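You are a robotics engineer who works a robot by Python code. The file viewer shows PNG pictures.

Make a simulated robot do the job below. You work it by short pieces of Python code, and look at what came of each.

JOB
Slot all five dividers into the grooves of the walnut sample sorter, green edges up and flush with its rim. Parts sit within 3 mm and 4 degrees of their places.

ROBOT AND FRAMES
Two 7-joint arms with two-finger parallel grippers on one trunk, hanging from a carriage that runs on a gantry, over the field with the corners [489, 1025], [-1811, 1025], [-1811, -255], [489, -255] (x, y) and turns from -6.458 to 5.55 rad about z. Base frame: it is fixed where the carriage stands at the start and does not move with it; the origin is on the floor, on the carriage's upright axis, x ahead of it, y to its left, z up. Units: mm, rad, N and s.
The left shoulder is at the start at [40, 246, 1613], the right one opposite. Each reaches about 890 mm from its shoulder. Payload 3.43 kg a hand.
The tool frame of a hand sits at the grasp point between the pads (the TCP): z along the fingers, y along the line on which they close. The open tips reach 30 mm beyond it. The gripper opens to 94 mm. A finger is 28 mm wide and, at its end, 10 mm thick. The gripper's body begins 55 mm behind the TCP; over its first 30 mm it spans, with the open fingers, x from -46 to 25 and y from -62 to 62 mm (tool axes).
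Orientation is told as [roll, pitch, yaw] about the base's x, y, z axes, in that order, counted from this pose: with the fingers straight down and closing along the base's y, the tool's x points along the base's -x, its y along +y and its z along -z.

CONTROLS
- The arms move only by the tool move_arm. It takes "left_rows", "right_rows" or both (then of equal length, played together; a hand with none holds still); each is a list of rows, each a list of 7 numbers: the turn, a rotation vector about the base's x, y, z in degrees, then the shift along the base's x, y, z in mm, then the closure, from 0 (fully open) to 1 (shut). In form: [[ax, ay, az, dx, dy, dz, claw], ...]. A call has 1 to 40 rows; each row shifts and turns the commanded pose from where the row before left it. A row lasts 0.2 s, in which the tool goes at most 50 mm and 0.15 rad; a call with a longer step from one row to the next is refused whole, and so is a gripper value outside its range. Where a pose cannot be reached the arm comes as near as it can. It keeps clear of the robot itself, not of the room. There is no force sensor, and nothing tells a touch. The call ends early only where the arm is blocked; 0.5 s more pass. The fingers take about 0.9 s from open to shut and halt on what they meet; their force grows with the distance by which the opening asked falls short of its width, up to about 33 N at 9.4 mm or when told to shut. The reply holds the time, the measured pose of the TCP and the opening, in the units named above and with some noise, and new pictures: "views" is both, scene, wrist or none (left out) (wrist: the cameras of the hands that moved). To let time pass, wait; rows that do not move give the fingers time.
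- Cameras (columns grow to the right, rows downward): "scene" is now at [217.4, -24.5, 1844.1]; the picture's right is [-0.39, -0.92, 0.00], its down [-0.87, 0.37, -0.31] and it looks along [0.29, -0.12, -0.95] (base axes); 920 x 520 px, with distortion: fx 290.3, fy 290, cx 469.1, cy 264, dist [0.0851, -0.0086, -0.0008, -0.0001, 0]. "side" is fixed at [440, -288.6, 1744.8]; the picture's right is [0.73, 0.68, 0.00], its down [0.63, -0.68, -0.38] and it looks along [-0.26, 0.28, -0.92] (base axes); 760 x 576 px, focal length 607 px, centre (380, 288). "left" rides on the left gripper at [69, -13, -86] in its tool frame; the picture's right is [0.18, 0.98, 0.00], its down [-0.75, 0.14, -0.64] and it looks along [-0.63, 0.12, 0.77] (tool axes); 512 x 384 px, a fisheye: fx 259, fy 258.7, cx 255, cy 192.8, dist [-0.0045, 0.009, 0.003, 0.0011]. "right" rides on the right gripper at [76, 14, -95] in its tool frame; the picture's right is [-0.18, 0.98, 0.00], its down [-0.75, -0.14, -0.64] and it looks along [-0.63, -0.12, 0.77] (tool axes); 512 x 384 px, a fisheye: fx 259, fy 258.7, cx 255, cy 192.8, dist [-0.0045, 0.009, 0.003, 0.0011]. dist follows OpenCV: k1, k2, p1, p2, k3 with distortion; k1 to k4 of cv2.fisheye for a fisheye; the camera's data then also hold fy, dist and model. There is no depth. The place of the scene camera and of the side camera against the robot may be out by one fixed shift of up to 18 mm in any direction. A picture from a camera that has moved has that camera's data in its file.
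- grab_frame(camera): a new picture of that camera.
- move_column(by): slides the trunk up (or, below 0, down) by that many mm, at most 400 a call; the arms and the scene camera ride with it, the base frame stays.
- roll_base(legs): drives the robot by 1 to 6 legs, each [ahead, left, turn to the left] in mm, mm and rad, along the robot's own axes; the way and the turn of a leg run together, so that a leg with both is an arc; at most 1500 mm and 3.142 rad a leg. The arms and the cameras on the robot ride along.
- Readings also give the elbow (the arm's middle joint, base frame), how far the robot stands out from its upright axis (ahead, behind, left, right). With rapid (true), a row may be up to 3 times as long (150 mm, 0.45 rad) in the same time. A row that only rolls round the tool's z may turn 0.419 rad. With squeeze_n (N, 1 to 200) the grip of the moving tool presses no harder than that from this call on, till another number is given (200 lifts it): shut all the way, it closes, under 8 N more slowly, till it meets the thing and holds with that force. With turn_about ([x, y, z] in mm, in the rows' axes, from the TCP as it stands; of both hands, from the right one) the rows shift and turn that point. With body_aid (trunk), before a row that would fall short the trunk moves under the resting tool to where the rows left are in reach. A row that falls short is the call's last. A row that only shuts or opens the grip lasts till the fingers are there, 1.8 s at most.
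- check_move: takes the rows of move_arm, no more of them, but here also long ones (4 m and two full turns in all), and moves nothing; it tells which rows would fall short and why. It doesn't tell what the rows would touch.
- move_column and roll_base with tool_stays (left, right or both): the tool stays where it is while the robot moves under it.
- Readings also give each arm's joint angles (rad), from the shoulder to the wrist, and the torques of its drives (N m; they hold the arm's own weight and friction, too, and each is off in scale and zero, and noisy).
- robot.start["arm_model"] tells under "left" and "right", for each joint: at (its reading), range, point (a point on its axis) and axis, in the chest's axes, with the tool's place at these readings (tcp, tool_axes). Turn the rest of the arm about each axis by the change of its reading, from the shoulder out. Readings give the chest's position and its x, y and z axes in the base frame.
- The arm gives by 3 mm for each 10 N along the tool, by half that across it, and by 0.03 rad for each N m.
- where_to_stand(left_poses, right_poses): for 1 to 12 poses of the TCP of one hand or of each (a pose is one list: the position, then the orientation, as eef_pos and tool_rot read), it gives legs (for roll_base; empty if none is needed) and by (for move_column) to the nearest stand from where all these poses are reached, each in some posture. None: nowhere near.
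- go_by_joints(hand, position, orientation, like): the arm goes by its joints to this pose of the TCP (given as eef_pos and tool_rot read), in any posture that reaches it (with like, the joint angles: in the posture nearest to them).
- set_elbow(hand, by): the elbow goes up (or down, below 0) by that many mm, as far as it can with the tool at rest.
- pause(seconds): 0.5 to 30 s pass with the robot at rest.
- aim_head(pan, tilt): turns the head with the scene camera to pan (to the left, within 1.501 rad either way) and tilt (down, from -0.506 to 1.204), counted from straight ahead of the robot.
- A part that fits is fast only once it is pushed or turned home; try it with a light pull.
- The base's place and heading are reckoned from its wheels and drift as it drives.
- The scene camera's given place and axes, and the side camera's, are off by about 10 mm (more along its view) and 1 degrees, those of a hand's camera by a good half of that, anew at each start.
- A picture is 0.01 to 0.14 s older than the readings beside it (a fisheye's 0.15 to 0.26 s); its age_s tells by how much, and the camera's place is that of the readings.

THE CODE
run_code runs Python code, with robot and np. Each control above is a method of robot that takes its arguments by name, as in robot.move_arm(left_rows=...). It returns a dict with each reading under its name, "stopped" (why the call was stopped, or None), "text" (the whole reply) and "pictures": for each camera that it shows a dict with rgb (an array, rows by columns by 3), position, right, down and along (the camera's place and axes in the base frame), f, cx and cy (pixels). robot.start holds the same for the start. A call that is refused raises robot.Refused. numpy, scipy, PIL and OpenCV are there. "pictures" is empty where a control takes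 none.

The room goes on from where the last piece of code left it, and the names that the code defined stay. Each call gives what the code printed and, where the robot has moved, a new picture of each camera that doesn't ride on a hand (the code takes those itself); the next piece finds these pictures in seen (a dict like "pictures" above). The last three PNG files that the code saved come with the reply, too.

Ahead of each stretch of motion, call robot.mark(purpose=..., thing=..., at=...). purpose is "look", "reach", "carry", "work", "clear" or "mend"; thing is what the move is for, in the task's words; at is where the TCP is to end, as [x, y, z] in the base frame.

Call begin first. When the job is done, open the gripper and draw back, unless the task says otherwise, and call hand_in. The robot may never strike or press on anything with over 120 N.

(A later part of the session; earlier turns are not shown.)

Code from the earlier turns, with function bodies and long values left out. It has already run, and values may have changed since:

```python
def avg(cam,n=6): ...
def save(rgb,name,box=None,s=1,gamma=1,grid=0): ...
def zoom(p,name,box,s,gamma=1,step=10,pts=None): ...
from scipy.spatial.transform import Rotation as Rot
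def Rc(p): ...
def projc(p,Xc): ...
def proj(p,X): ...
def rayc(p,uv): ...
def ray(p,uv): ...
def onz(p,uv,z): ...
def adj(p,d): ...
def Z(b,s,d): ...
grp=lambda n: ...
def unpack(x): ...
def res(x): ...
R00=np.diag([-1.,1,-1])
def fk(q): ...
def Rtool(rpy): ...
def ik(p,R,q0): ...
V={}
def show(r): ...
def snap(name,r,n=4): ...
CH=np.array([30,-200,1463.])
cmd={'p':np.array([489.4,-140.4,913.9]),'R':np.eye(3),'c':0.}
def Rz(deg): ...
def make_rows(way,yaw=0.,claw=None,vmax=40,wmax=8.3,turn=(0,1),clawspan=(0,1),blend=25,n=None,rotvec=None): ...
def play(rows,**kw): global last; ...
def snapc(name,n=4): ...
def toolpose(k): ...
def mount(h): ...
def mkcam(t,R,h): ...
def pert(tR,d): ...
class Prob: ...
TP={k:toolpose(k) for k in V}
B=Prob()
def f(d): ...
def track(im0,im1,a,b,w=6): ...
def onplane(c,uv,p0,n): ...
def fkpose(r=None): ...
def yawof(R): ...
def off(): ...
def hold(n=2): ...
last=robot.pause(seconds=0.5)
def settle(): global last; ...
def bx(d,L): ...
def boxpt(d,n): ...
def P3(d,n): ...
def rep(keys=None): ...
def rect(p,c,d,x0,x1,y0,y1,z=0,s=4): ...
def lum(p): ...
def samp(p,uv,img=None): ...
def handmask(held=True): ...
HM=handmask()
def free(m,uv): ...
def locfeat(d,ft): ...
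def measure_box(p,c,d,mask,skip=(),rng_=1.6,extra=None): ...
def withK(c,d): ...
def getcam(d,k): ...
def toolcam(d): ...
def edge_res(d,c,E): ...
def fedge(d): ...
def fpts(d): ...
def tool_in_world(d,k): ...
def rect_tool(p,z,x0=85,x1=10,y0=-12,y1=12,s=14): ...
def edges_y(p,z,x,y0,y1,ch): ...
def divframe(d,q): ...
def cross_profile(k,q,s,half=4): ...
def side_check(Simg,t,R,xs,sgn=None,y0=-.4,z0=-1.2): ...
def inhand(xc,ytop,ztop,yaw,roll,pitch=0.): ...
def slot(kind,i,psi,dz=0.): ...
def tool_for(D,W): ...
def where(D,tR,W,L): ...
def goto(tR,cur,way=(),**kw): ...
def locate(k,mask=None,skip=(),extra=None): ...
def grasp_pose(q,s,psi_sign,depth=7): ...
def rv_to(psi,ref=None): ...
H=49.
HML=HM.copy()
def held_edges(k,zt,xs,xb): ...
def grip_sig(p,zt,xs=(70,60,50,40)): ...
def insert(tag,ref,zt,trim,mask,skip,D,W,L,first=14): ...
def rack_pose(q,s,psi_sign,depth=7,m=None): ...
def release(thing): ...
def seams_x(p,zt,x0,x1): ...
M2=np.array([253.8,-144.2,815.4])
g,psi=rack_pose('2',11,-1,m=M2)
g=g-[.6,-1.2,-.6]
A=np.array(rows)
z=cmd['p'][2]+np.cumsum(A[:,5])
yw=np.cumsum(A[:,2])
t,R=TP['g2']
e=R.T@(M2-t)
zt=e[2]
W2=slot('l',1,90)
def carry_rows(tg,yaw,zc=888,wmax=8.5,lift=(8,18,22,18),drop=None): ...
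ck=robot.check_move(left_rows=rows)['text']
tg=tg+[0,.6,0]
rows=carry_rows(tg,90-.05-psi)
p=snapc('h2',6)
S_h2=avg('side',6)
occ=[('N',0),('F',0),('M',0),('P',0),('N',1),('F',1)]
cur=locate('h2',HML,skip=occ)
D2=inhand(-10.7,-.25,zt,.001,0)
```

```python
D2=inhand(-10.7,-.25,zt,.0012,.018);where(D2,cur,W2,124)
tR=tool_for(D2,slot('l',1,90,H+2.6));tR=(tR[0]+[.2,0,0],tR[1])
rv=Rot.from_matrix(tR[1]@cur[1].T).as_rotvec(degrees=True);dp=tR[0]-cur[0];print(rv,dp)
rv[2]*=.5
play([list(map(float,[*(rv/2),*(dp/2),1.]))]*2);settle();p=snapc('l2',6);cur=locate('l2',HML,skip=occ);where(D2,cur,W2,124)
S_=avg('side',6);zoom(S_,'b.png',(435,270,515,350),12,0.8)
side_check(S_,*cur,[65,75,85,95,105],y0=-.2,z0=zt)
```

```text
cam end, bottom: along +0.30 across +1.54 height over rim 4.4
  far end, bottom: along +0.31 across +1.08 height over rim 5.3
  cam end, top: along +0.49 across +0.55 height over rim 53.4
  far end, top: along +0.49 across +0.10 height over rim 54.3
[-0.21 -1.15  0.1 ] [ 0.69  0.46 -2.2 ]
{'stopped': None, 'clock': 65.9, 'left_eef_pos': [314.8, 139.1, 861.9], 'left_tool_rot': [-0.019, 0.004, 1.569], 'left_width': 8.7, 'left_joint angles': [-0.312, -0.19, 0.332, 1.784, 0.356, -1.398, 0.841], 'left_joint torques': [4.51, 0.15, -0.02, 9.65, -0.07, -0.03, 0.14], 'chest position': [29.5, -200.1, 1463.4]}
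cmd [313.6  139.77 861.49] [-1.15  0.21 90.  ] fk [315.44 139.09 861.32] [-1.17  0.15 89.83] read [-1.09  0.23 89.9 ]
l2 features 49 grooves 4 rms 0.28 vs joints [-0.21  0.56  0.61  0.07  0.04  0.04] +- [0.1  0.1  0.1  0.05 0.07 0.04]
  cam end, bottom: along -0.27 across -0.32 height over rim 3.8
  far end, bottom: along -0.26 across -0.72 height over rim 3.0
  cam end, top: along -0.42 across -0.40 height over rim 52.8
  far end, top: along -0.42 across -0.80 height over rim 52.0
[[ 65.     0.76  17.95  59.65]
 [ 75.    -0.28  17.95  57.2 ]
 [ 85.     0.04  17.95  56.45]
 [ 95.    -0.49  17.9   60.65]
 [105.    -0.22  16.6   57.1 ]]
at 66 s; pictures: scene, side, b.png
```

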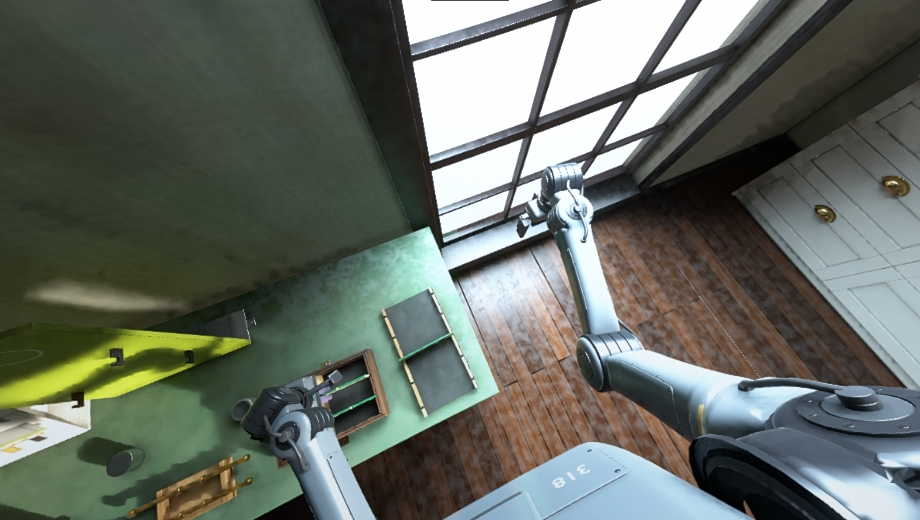

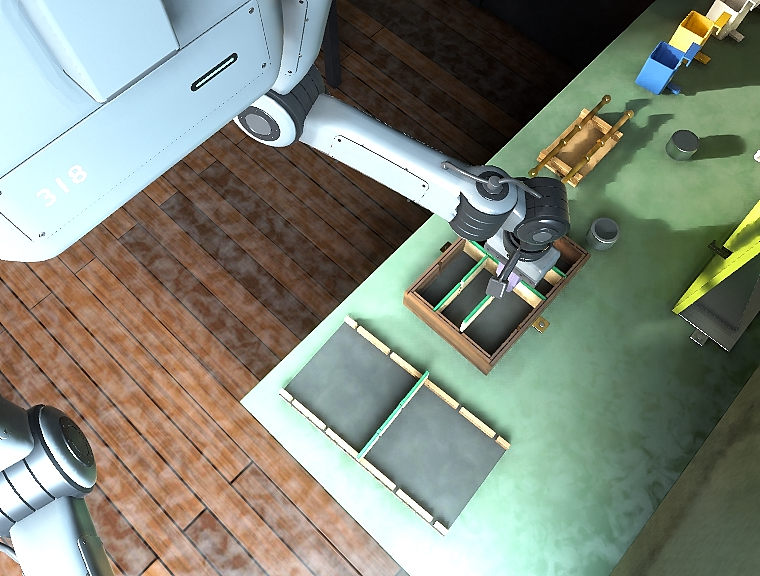

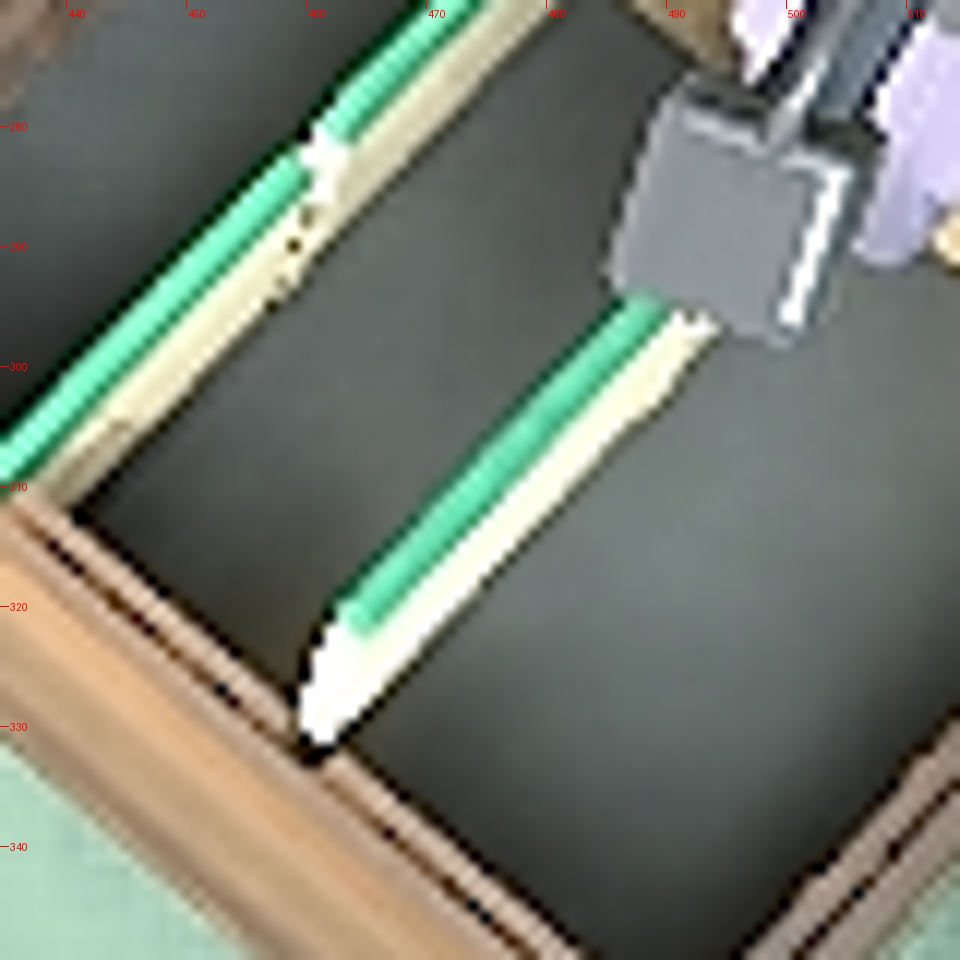

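```python
_show=show
def show(r):
    if 'chest position' in r: CH[2]=r['chest position'][2]
    _show(r)
robot.mark(purpose='carry',thing='long divider with two notches down, into its grooves',at=[314,139,809])
def grip_sig(p,zt,xs=(80,70,60,55)): return np.array([edges_y(p,zt+5,x,-6,1,[1,0,0]) for x in xs])
ok=insert('2','l2',zt,[0,0,.05,-.35,-.2],HML,occ,D2,W2,124,first=15)
save(V['s2' if ok else 'i2']['rgb'],'a.png',None,2.5,0.8)
S_=avg('side',6);zoom(S_,'b.png',(395,170,595,370),6,0.8)
```

```text
{'stopped': None, 'clock': 67.7, 'left_eef_pos': [312.6, 139.0, 846.7], 'left_tool_rot': [-0.018, 0.001, 1.571], 'left_width': 8.7, 'left_joint angles': [-0.297, -0.209, 0.361, 1.731, 0.339, -1.354, 0.831], 'left_joint torques': [4.79, -0.58, 0.03, 9.15, -0.18, -0.02, 0.11], 'chest position': [29.5, -200.1, 1463.4]}
cmd [313.25 139.57 846.49] [-1.15  0.21 90.05] fk [312.38 138.43 845.16] [-0.91  0.28 89.99] read [-1.03  0.06 90.01]
shift in grip [-0.04 -0.04 -0.02 -0.02] z lag -1.3292393641067974
{'stopped': None, 'clock': 69.3, 'left_eef_pos': [312.9, 138.7, 807.0], 'left_tool_rot': [-0.018, -0.001, 1.571], 'left_width': 8.7, 'left_joint angles': [-0.26, -0.206, 0.405, 1.597, 0.229, -1.253, 0.906], 'left_joint torques': [3.49, 0.63, -0.35, 6.52, 0.0, 0.48, 0.05], 'chest position': [29.7, -199.6, 1463.7]}
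cmd [313.25 139.57 805.29] [-1.15  0.21 90.05] fk [314.35 138.93 808.26] [-1.03  0.11 89.96] read [-1.03 -0.06 90.01]
s2 features 31 grooves 4 rms 0.3 vs joints [ 0.24  0.88 -0.61  0.04  0.01  0.01] +- [0.07 0.09 0.09 0.05 0.06 0.04]
  cam end, bottom: along -0.68 across -0.29 height over rim -49.9
  far end, bottom: along -0.68 across -0.50 height over rim -50.4
  cam end, top: along -0.79 across -0.38 height over rim -0.9
  far end, top: along -0.78 across -0.60 height over rim -1.4
shift in grip [-0.08 -0.08 -0.04 -0.04]
at 70 s; pictures: scene, side, a.png, b.png
```

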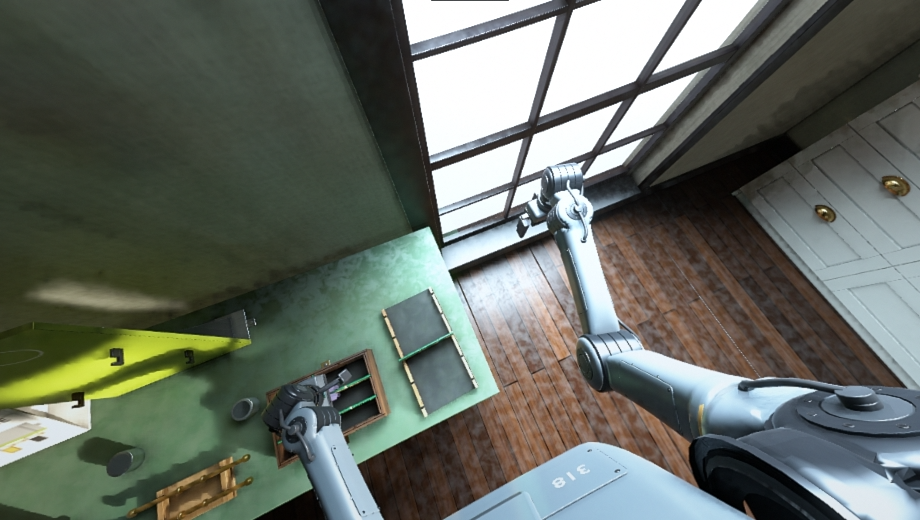

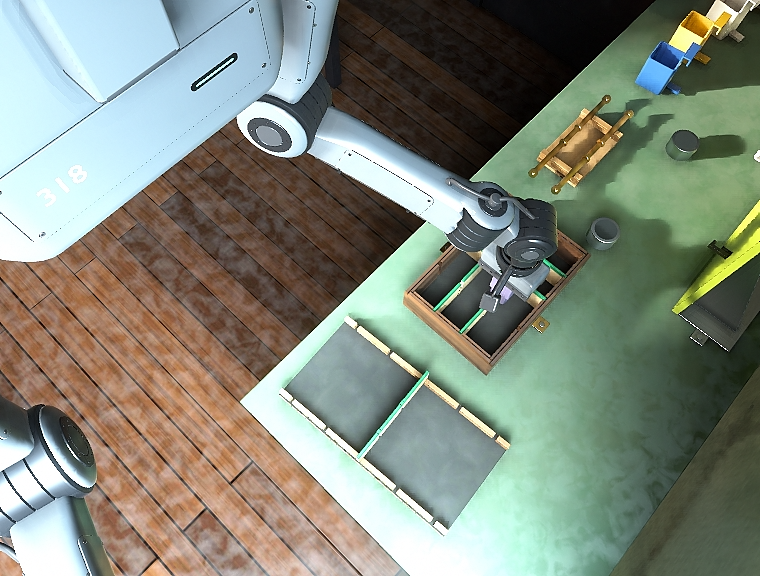

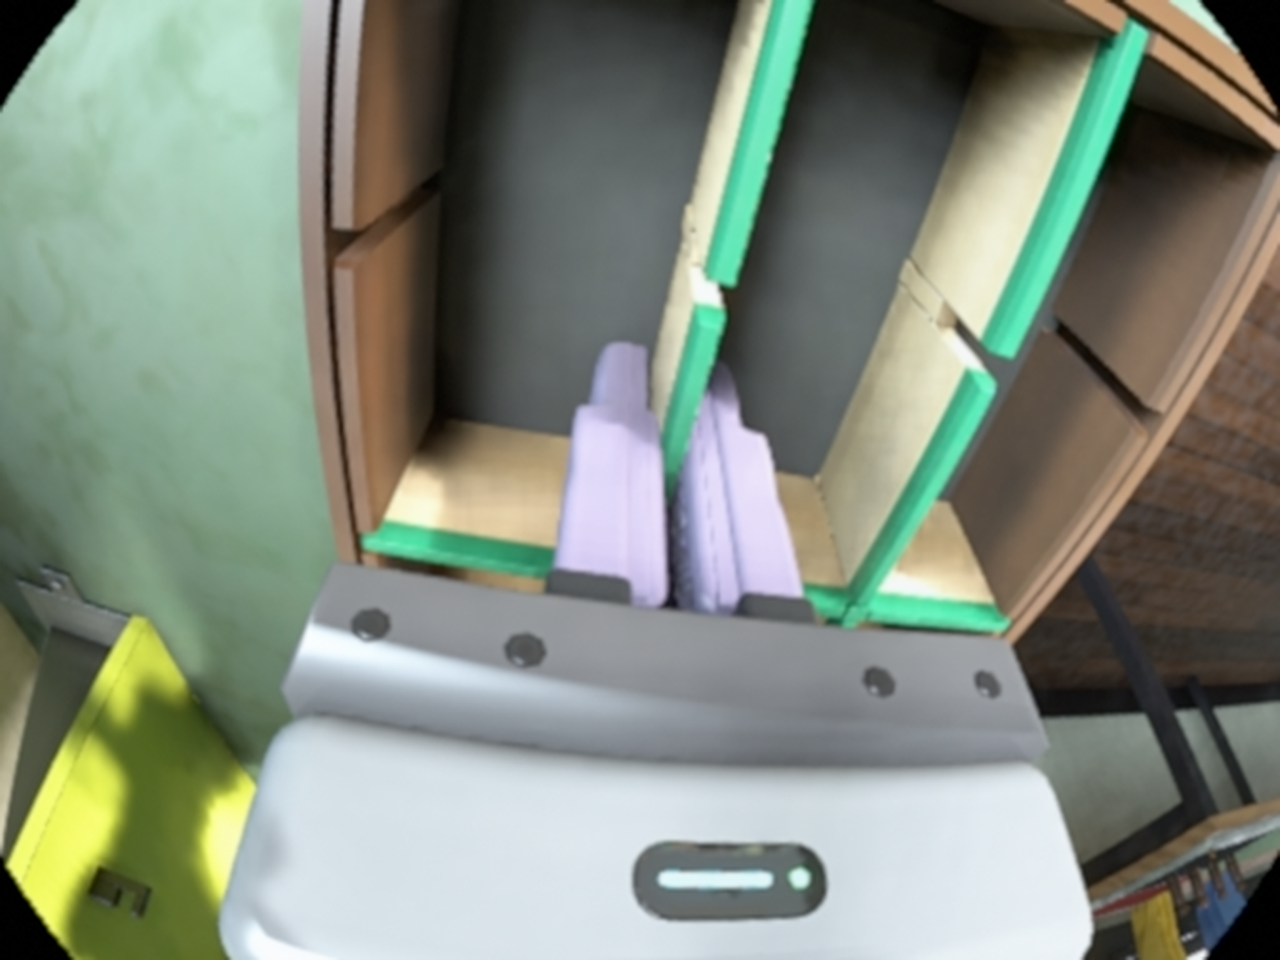

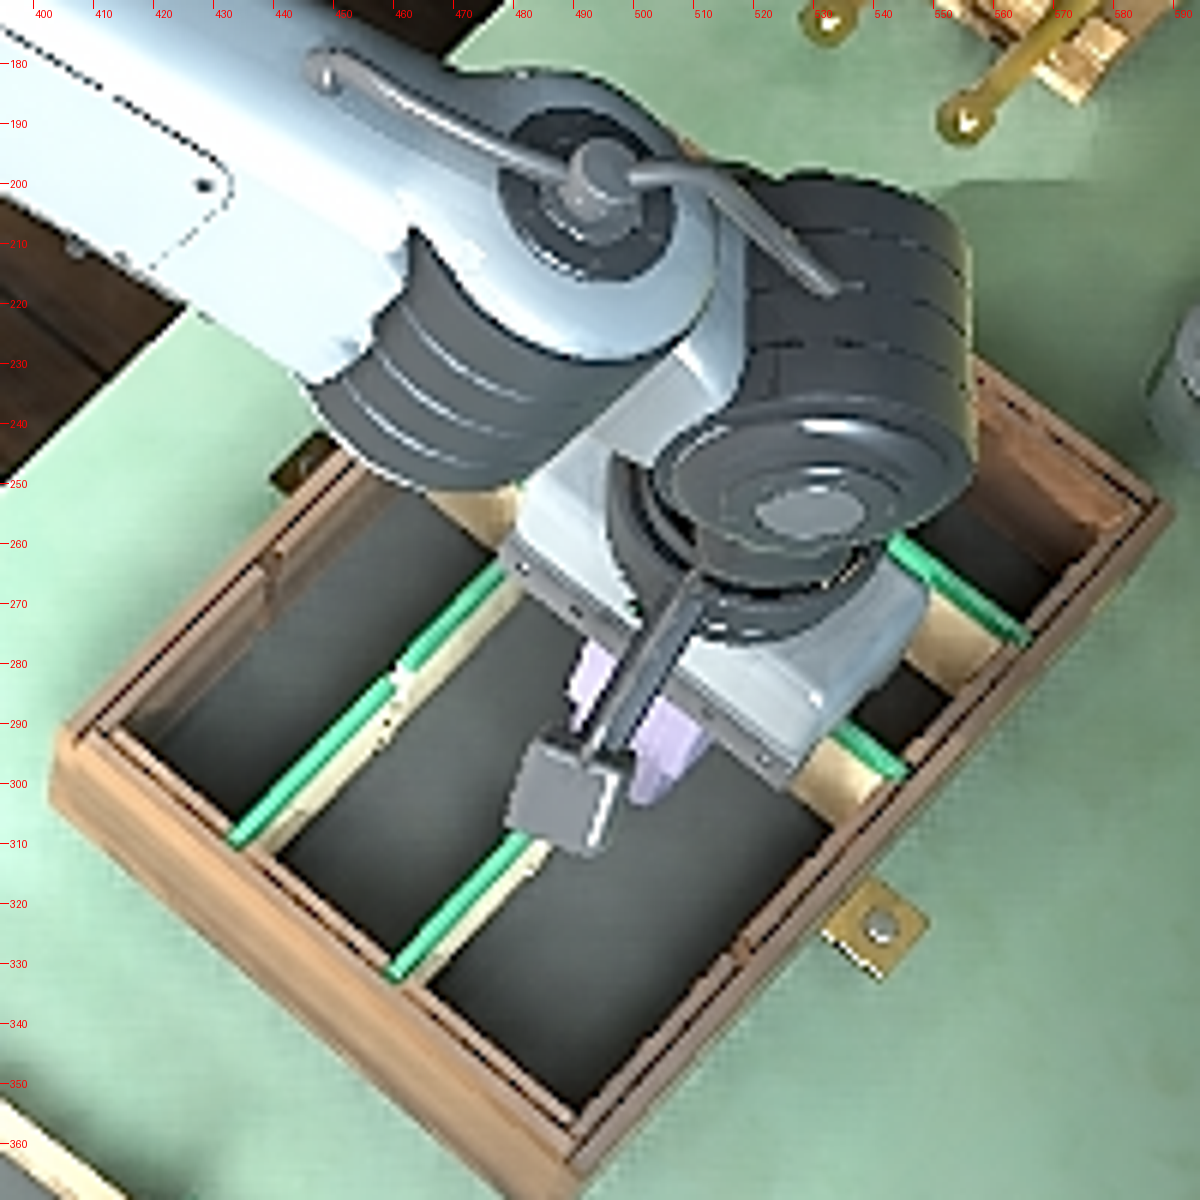

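```python
M3=np.array([323.7,-140.1,815.2])
g,psi=rack_pose('3',-7.5,1,m=M3);g=g-[-.3,-.5,-.8]
release('long divider with two notches down')
rows=make_rows([[*cmd['p'][:2],880],[*g[:2],880],g],rotvec=rv_to(psi),vmax=42,turn=(.25,.75))+[[0,0,0,0,0,0,1.]]
ck=robot.check_move(left_rows=rows)['text'];print(len(rows),g,psi,ck)
if ck.startswith('every'):
    robot.mark(purpose='reach',thing='short divider with both notches down',at=g.tolist())
    play(rows);settle();show(last);p=snapc('g3',6);save(p['rgb'],'a.png',None,2.5,0.9)
    TP['g3']=toolpose('g3');t,R=TP['g3'];e=R.T@(M3-t);print(e);zt=e[2]
    save(rect_tool(V['g3'],zt,x0=92),'c.png',gamma=.8)
    print(seams_x(p,zt,18,38));held_edges('g3',zt,list(range(65,36,-5)),list(range(65,36,-5)))
```

```text
{'stopped': None, 'clock': 70.7, 'left_eef_pos': [313.0, 138.8, 807.0], 'left_tool_rot': [-0.018, -0.001, 1.571], 'left_width': 31.7, 'left_joint angles': [-0.26, -0.206, 0.405, 1.597, 0.23, -1.255, 0.906], 'left_joint torques': [4.55, -0.24, -0.44, 9.23, -0.1, -0.06, 0.03], 'chest position': [29.7, -199.6, 1463.4]}
cmd [313.25 139.57 808.49] [-1.15  0.21 90.05] fk [313.97 138.81 807.95] [-0.93  0.17 90.01] read [-1.03 -0.06 90.01]
14 [ 324.47 -147.09  809.  ] 93.58 every row is in reach
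{'stopped': None, 'clock': 74.5, 'left_eef_pos': [324.6, -146.8, 808.7], 'left_tool_rot': [0.004, -0.004, 1.635], 'left_width': 8.7, 'left_joint angles': [-0.195, -0.113, -0.531, 1.41, 0.632, -1.239, 1.539], 'left_joint torques': [4.91, -7.17, -0.78, 9.33, -0.06, -0.05, 0.09], 'chest position': [30.0, -199.1, 1463.0]}
cmd [ 324.47 -147.09  809.  ] [ 0.    0.   93.58] fk [ 324.88 -147.15  808.85] [ 0.18 -0.04 93.68] read [ 0.23 -0.23 93.68]
{'stopped': None, 'clock': 75.0, 'left_eef_pos': [324.6, -146.8, 808.7], 'left_tool_rot': [0.004, -0.004, 1.635], 'left_width': 8.7, 'left_joint angles': [-0.195, -0.113, -0.531, 1.41, 0.632, -1.239, 1.539], 'left_joint torques': [5.02, -6.92, -0.86, 9.03, -0.12, -0.06, 0.09], 'chest position': [30.0, -199.1, 1463.0]}
[-7.12  0.75 -6.34]
[23.72 30.52]
g3 
 right top [2.1  2.08 2.06 2.12 2.1  2.1 ] [-0.69  2.13] 
 green low [-2.38 -2.4  -2.4  -2.4  -2.4  -2.44] [ 1.71 -2.49] 
 bottom [-1.26 -1.3  -1.24 -1.26 -1.34 -1.42] [ 5.37 -1.59]
at 75 s; pictures: scene, side, a.png, c.png
```

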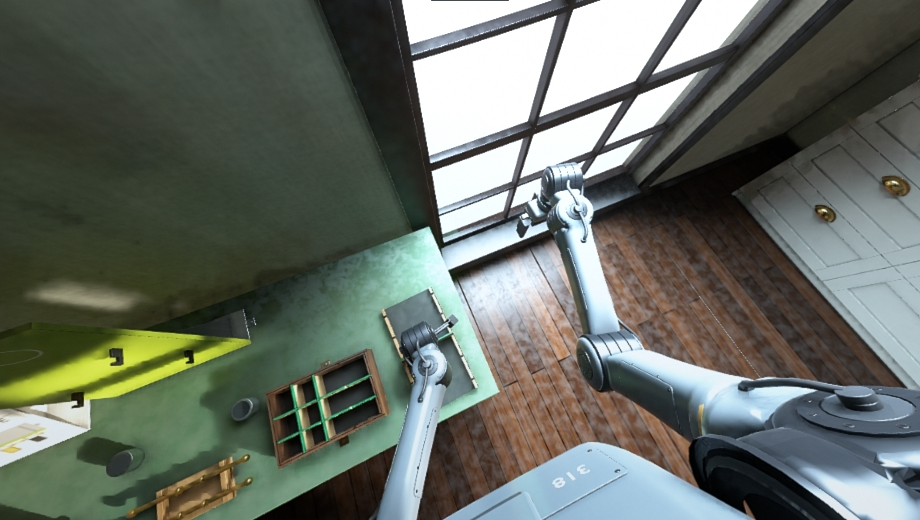

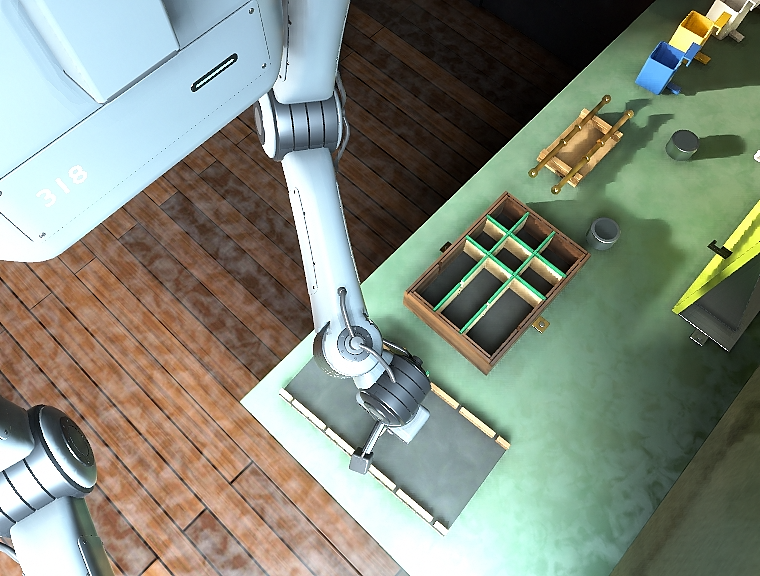

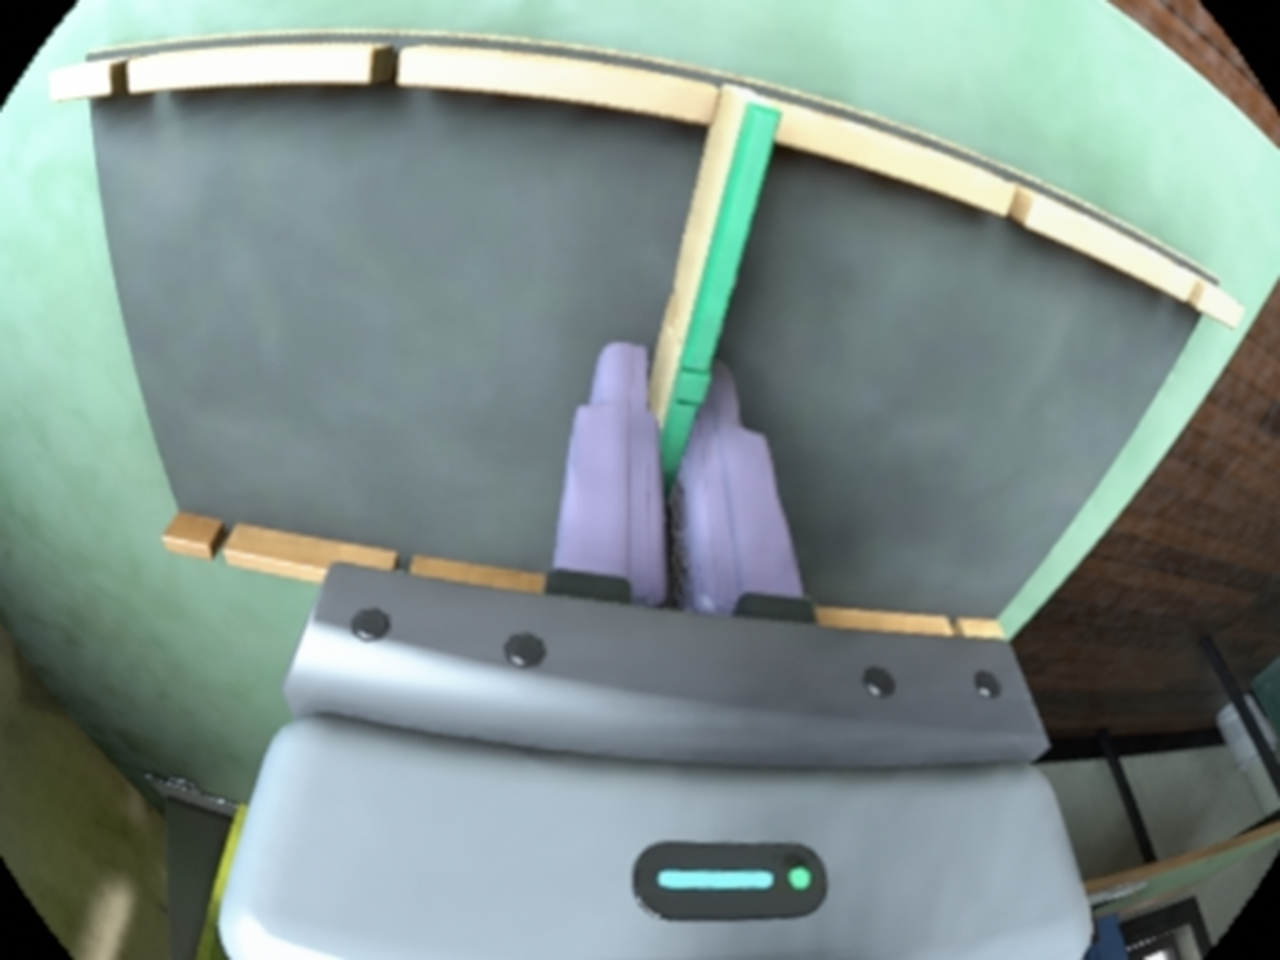

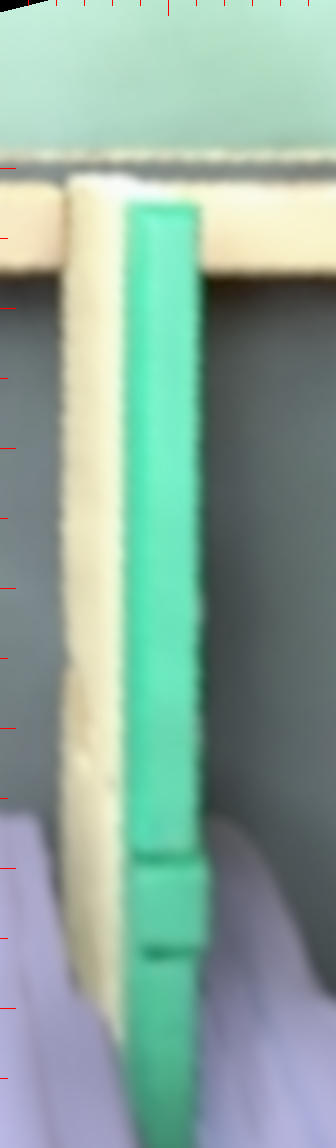

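```python
D3=inhand(-7.9,-.25,zt,.0012,.026);W3=slot('s',2,0)
tR=tool_for(D3,slot('s',2,0,H+5));tg=tR[0]-[1.0,-.1,-.3]
Rt=Rz(-.1)@tR[1]@R00
yaw=np.degrees(np.arctan2(Rt[1,0],Rt[0,0]))-psi
rows=carry_rows(tg,yaw)
rest=Rot.from_matrix(Rt@(Rz(yaw)@cmd['R']).T).as_rotvec(degrees=True);print(rest)
for r_ in rows[-3:]: r_[0]+=float(rest[0]/3);r_[1]+=float(rest[1]/3)
ck=robot.check_move(left_rows=rows)['text'];print(len(rows),tg,ck);print(np.array(rows).round(1)[:,:6].T)
if ck.startswith('every'):
    robot.mark(purpose='carry',thing='short divider with both notches down',at=[float(tg[0]),float(tg[1]),809])
    play(rows);settle();p=snapc('h3',6);save(p['rgb'],'a.png',None,2.5,0.8)
    occ=[(w,i) for w in 'NF' for i in range(3)]+[(w,i) for w in 'MP' for i in range(2)]
    cur=locate('h3',HM,skip=occ);d=B.v
    held_edges('h3',zt,list(range(65,36,-5)),list(range(65,36,-5)));print(seams_x(p,zt,18,38))
    where(D3,cur,W3,84)
    save(rect(V['h3'],getcam(d,'h3'),d,-100,100,-140,140,s=5),'b.png',gamma=.8)
```

```text
[-1.49  0.    0.  ]
19 [284.99  94.73 864.08] every row is in reach
[[ 0.   0.   0.   0.   0.   0.   0.   0.   0.   0.   0.   0.   0.   0.   0.   0.  -0.5 -0.5 -0.5]
 [ 0.   0.   0.   0.   0.   0.   0.   0.   0.   0.   0.   0.   0.   0.   0.   0.   0.   0.   0. ]
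 [ 0.   0.   0.   0.  -3.9 -7.8 -7.8 -7.8 -7.8 -7.8 -7.8 -7.8 -7.8 -7.8 -7.8 -7.8 -3.9  0.   0. ]
 [ 0.   0.   0.   0.  -1.9 -2.4 -2.9 -3.3 -3.6 -3.7 -3.8 -3.7 -3.6 -3.3 -2.9 -2.4 -1.9  0.   0. ]
 [ 0.   0.   0.   0.  11.3 15.  17.9 20.3 21.9 22.9 23.2 22.9 21.9 20.3 17.9 15.  11.3  0.   0. ]
 [ 8.  18.  22.  18.   9.1  3.9  0.   0.   0.   0.   0.   0.   0.   0.   0.  -3.  -8.  -9.  -3.9]]
{'stopped': None, 'clock': 79.4, 'left_eef_pos': [285.6, 93.9, 864.1], 'left_tool_rot': [-0.022, 0.002, 0.0], 'left_width': 8.7, 'left_joint angles': [-0.459, -0.112, 0.264, 1.871, -0.244, -1.405, -0.045], 'left_joint torques': [1.38, 0.09, 1.03, 10.34, -0.11, -0.15, 0.1], 'chest position': [30.0, -199.0, 1463.0]}
cmd [284.99  94.73 864.08] [-1.49  0.02 -0.03] fk [285.88  93.84 864.81] [-1.31  0.22  0.  ] read [-1.26  0.11  0.  ]
h3 features 60 grooves 0 rms 0.12 vs joints [ 0.14  0.38 -0.19  0.01 -0.01 -0.07] +- [0.06 0.14 0.16 0.06 0.06 0.03]
h3 
 right top [1.88 1.9  1.68 1.46 1.72 1.82] [6.06 1.43] 
 green low [-2.32 -2.3  -2.3  -2.28 -2.3  -2.32] [-0.11 -2.3 ] 
 bottom [-1.58 -1.6  -1.68 -1.7  -1.72 -1.72] [ 6.17 -1.99]
[23.58 30.3 ]
  cam end, bottom: along +0.12 across -0.10 height over rim 6.1
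  far end, bottom: along +0.13 across -0.49 height over rim 5.5
  cam end, top: along -0.05 across -0.26 height over rim 55.1
  far end, top: along -0.05 across -0.65 height over rim 54.5
at 80 s; pictures: scene, side, a.png, b.png
```

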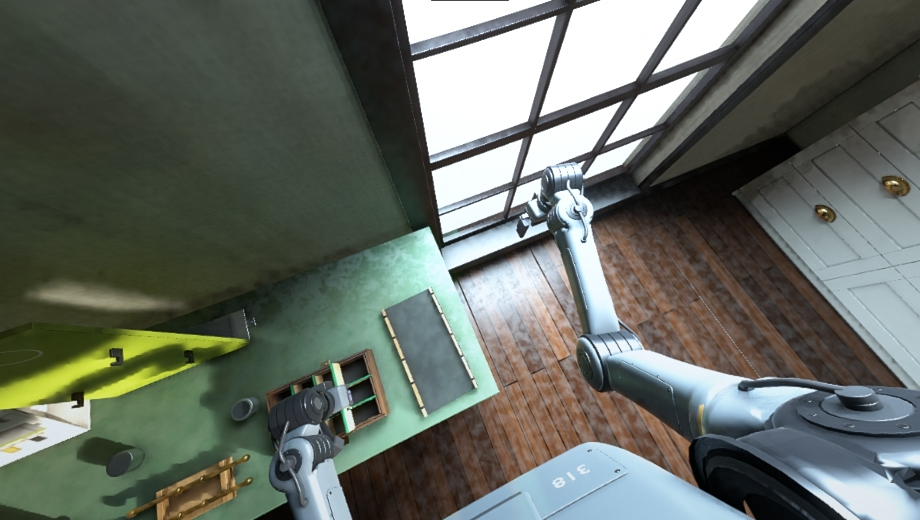

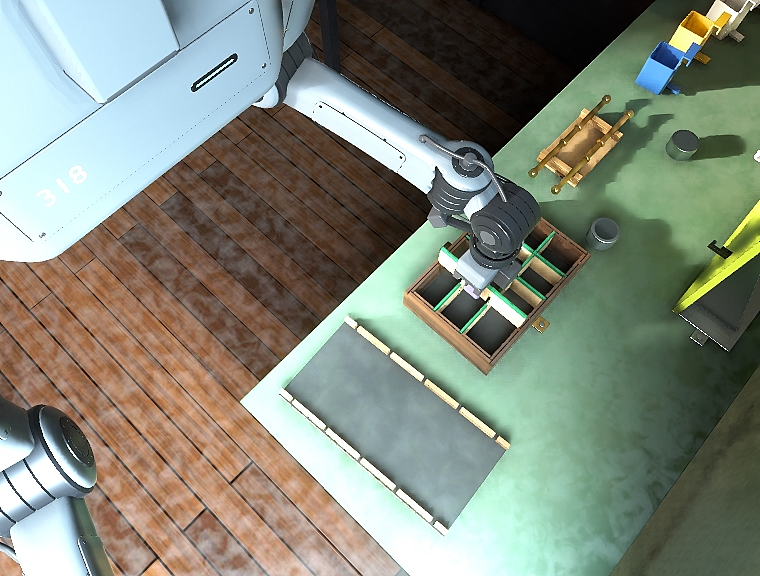

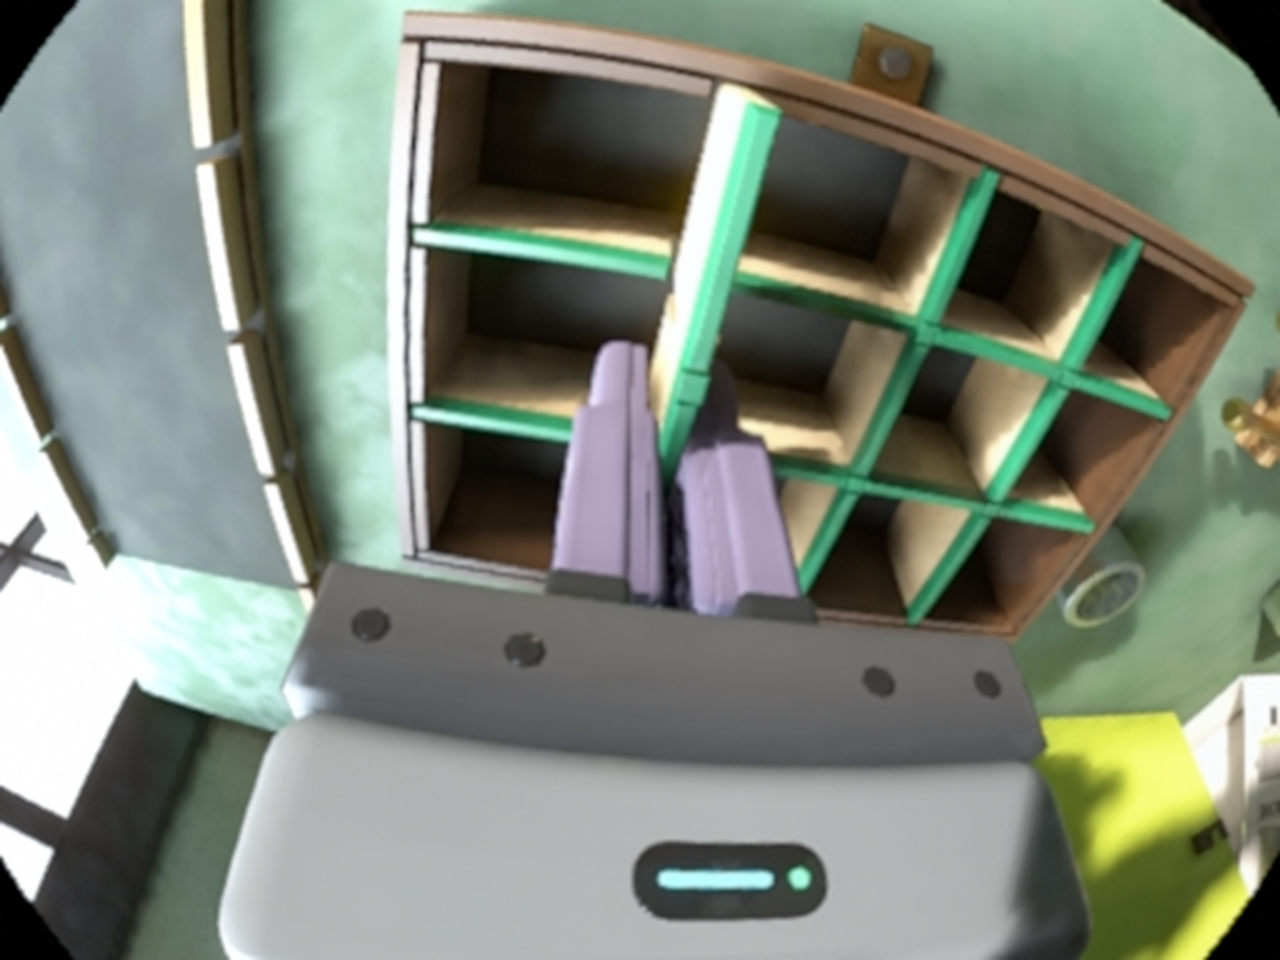

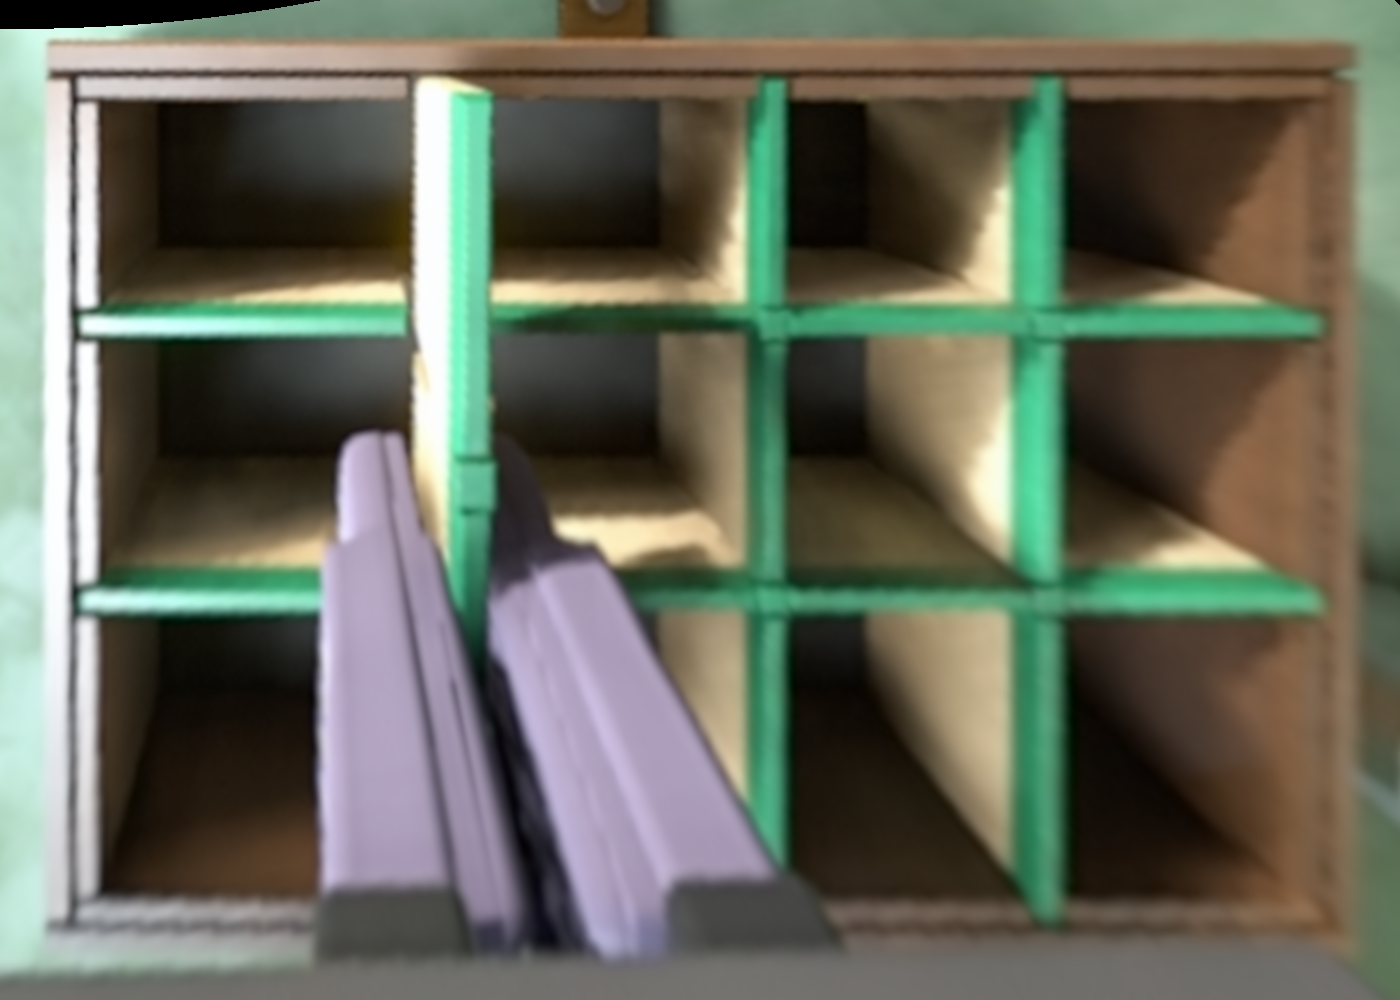

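```python
D3=inhand(-8.05,-.15,zt,.0015,.019);where(D3,cur,W3,84)
def grip_sig(p,zt,xs=(68,60,50,40)): return np.array([edges_y(p,zt+5,x,-6,1,[1,0,0]) for x in xs])
robot.mark(purpose='carry',thing='short divider with both notches down, into its grooves',at=[286,95,809])
ok=insert('3','h3',zt,[.15,0,.1,.1,.3],HM,occ,D3,W3,84,first=18)
save(V['s3' if ok else 'i3']['rgb'],'a.png',None,2.5,0.8)
S_=avg('side',6);zoom(S_,'b.png',(395,170,595,370),6,0.8)
```

```text
cam end, bottom: along -0.03 across -0.32 height over rim 6.1
  far end, bottom: along -0.02 across -0.76 height over rim 5.5
  cam end, top: along -0.20 across -0.14 height over rim 55.1
  far end, top: along -0.20 across -0.58 height over rim 54.5
{'stopped': None, 'clock': 81.1, 'left_eef_pos': [285.9, 96.6, 845.8], 'left_tool_rot': [-0.021, 0.003, -0.002], 'left_width': 8.7, 'left_joint angles': [-0.449, -0.08, 0.251, 1.805, -0.269, -1.353, 0.0], 'left_joint torques': [2.4, -0.18, 1.27, 9.55, -0.2, -0.06, 0.09], 'chest position': [30.1, -199.0, 1462.8]}
cmd [285.09  95.03 846.08] [-1.34  0.02  0.07] fk [285.28  95.14 845.48] [-1.22  0.26 -0.12] read [-1.2   0.17 -0.11]
shift in grip [-0.02 -0.02 -0.02  0.  ] z lag -0.6041501244720848
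{'stopped': None, 'clock': 82.5, 'left_eef_pos': [286.0, 95.3, 808.2], 'left_tool_rot': [-0.022, -0.002, -0.002], 'left_width': 8.7, 'left_joint angles': [-0.419, -0.04, 0.215, 1.672, -0.234, -1.25, 0.009], 'left_joint torques': [1.75, 1.23, 0.75, 7.61, 0.13, -0.02, 0.09], 'chest position': [30.0, -199.0, 1462.9]}
cmd [285.09  95.03 806.29] [-1.34  0.02  0.07] fk [286.54  94.45 808.75] [-1.28 -0.03 -0.03] read [-1.26 -0.11 -0.11]
s3 features 36 grooves 0 rms 0.43 vs joints [-0.41  0.24 -0.55 -0.    0.02 -0.08] +- [0.04 0.13 0.17 0.06 0.07 0.04]
  cam end, bottom: along -0.30 across +0.22 height over rim -50.6
  far end, bottom: along -0.30 across -0.36 height over rim -50.6
  cam end, top: along -0.29 across +0.39 height over rim -1.6
  far end, top: along -0.29 across -0.19 height over rim -1.6
shift in grip [-0.08 -0.1  -0.08 -0.06]
at 83 s; pictures: scene, side, a.png, b.png
```

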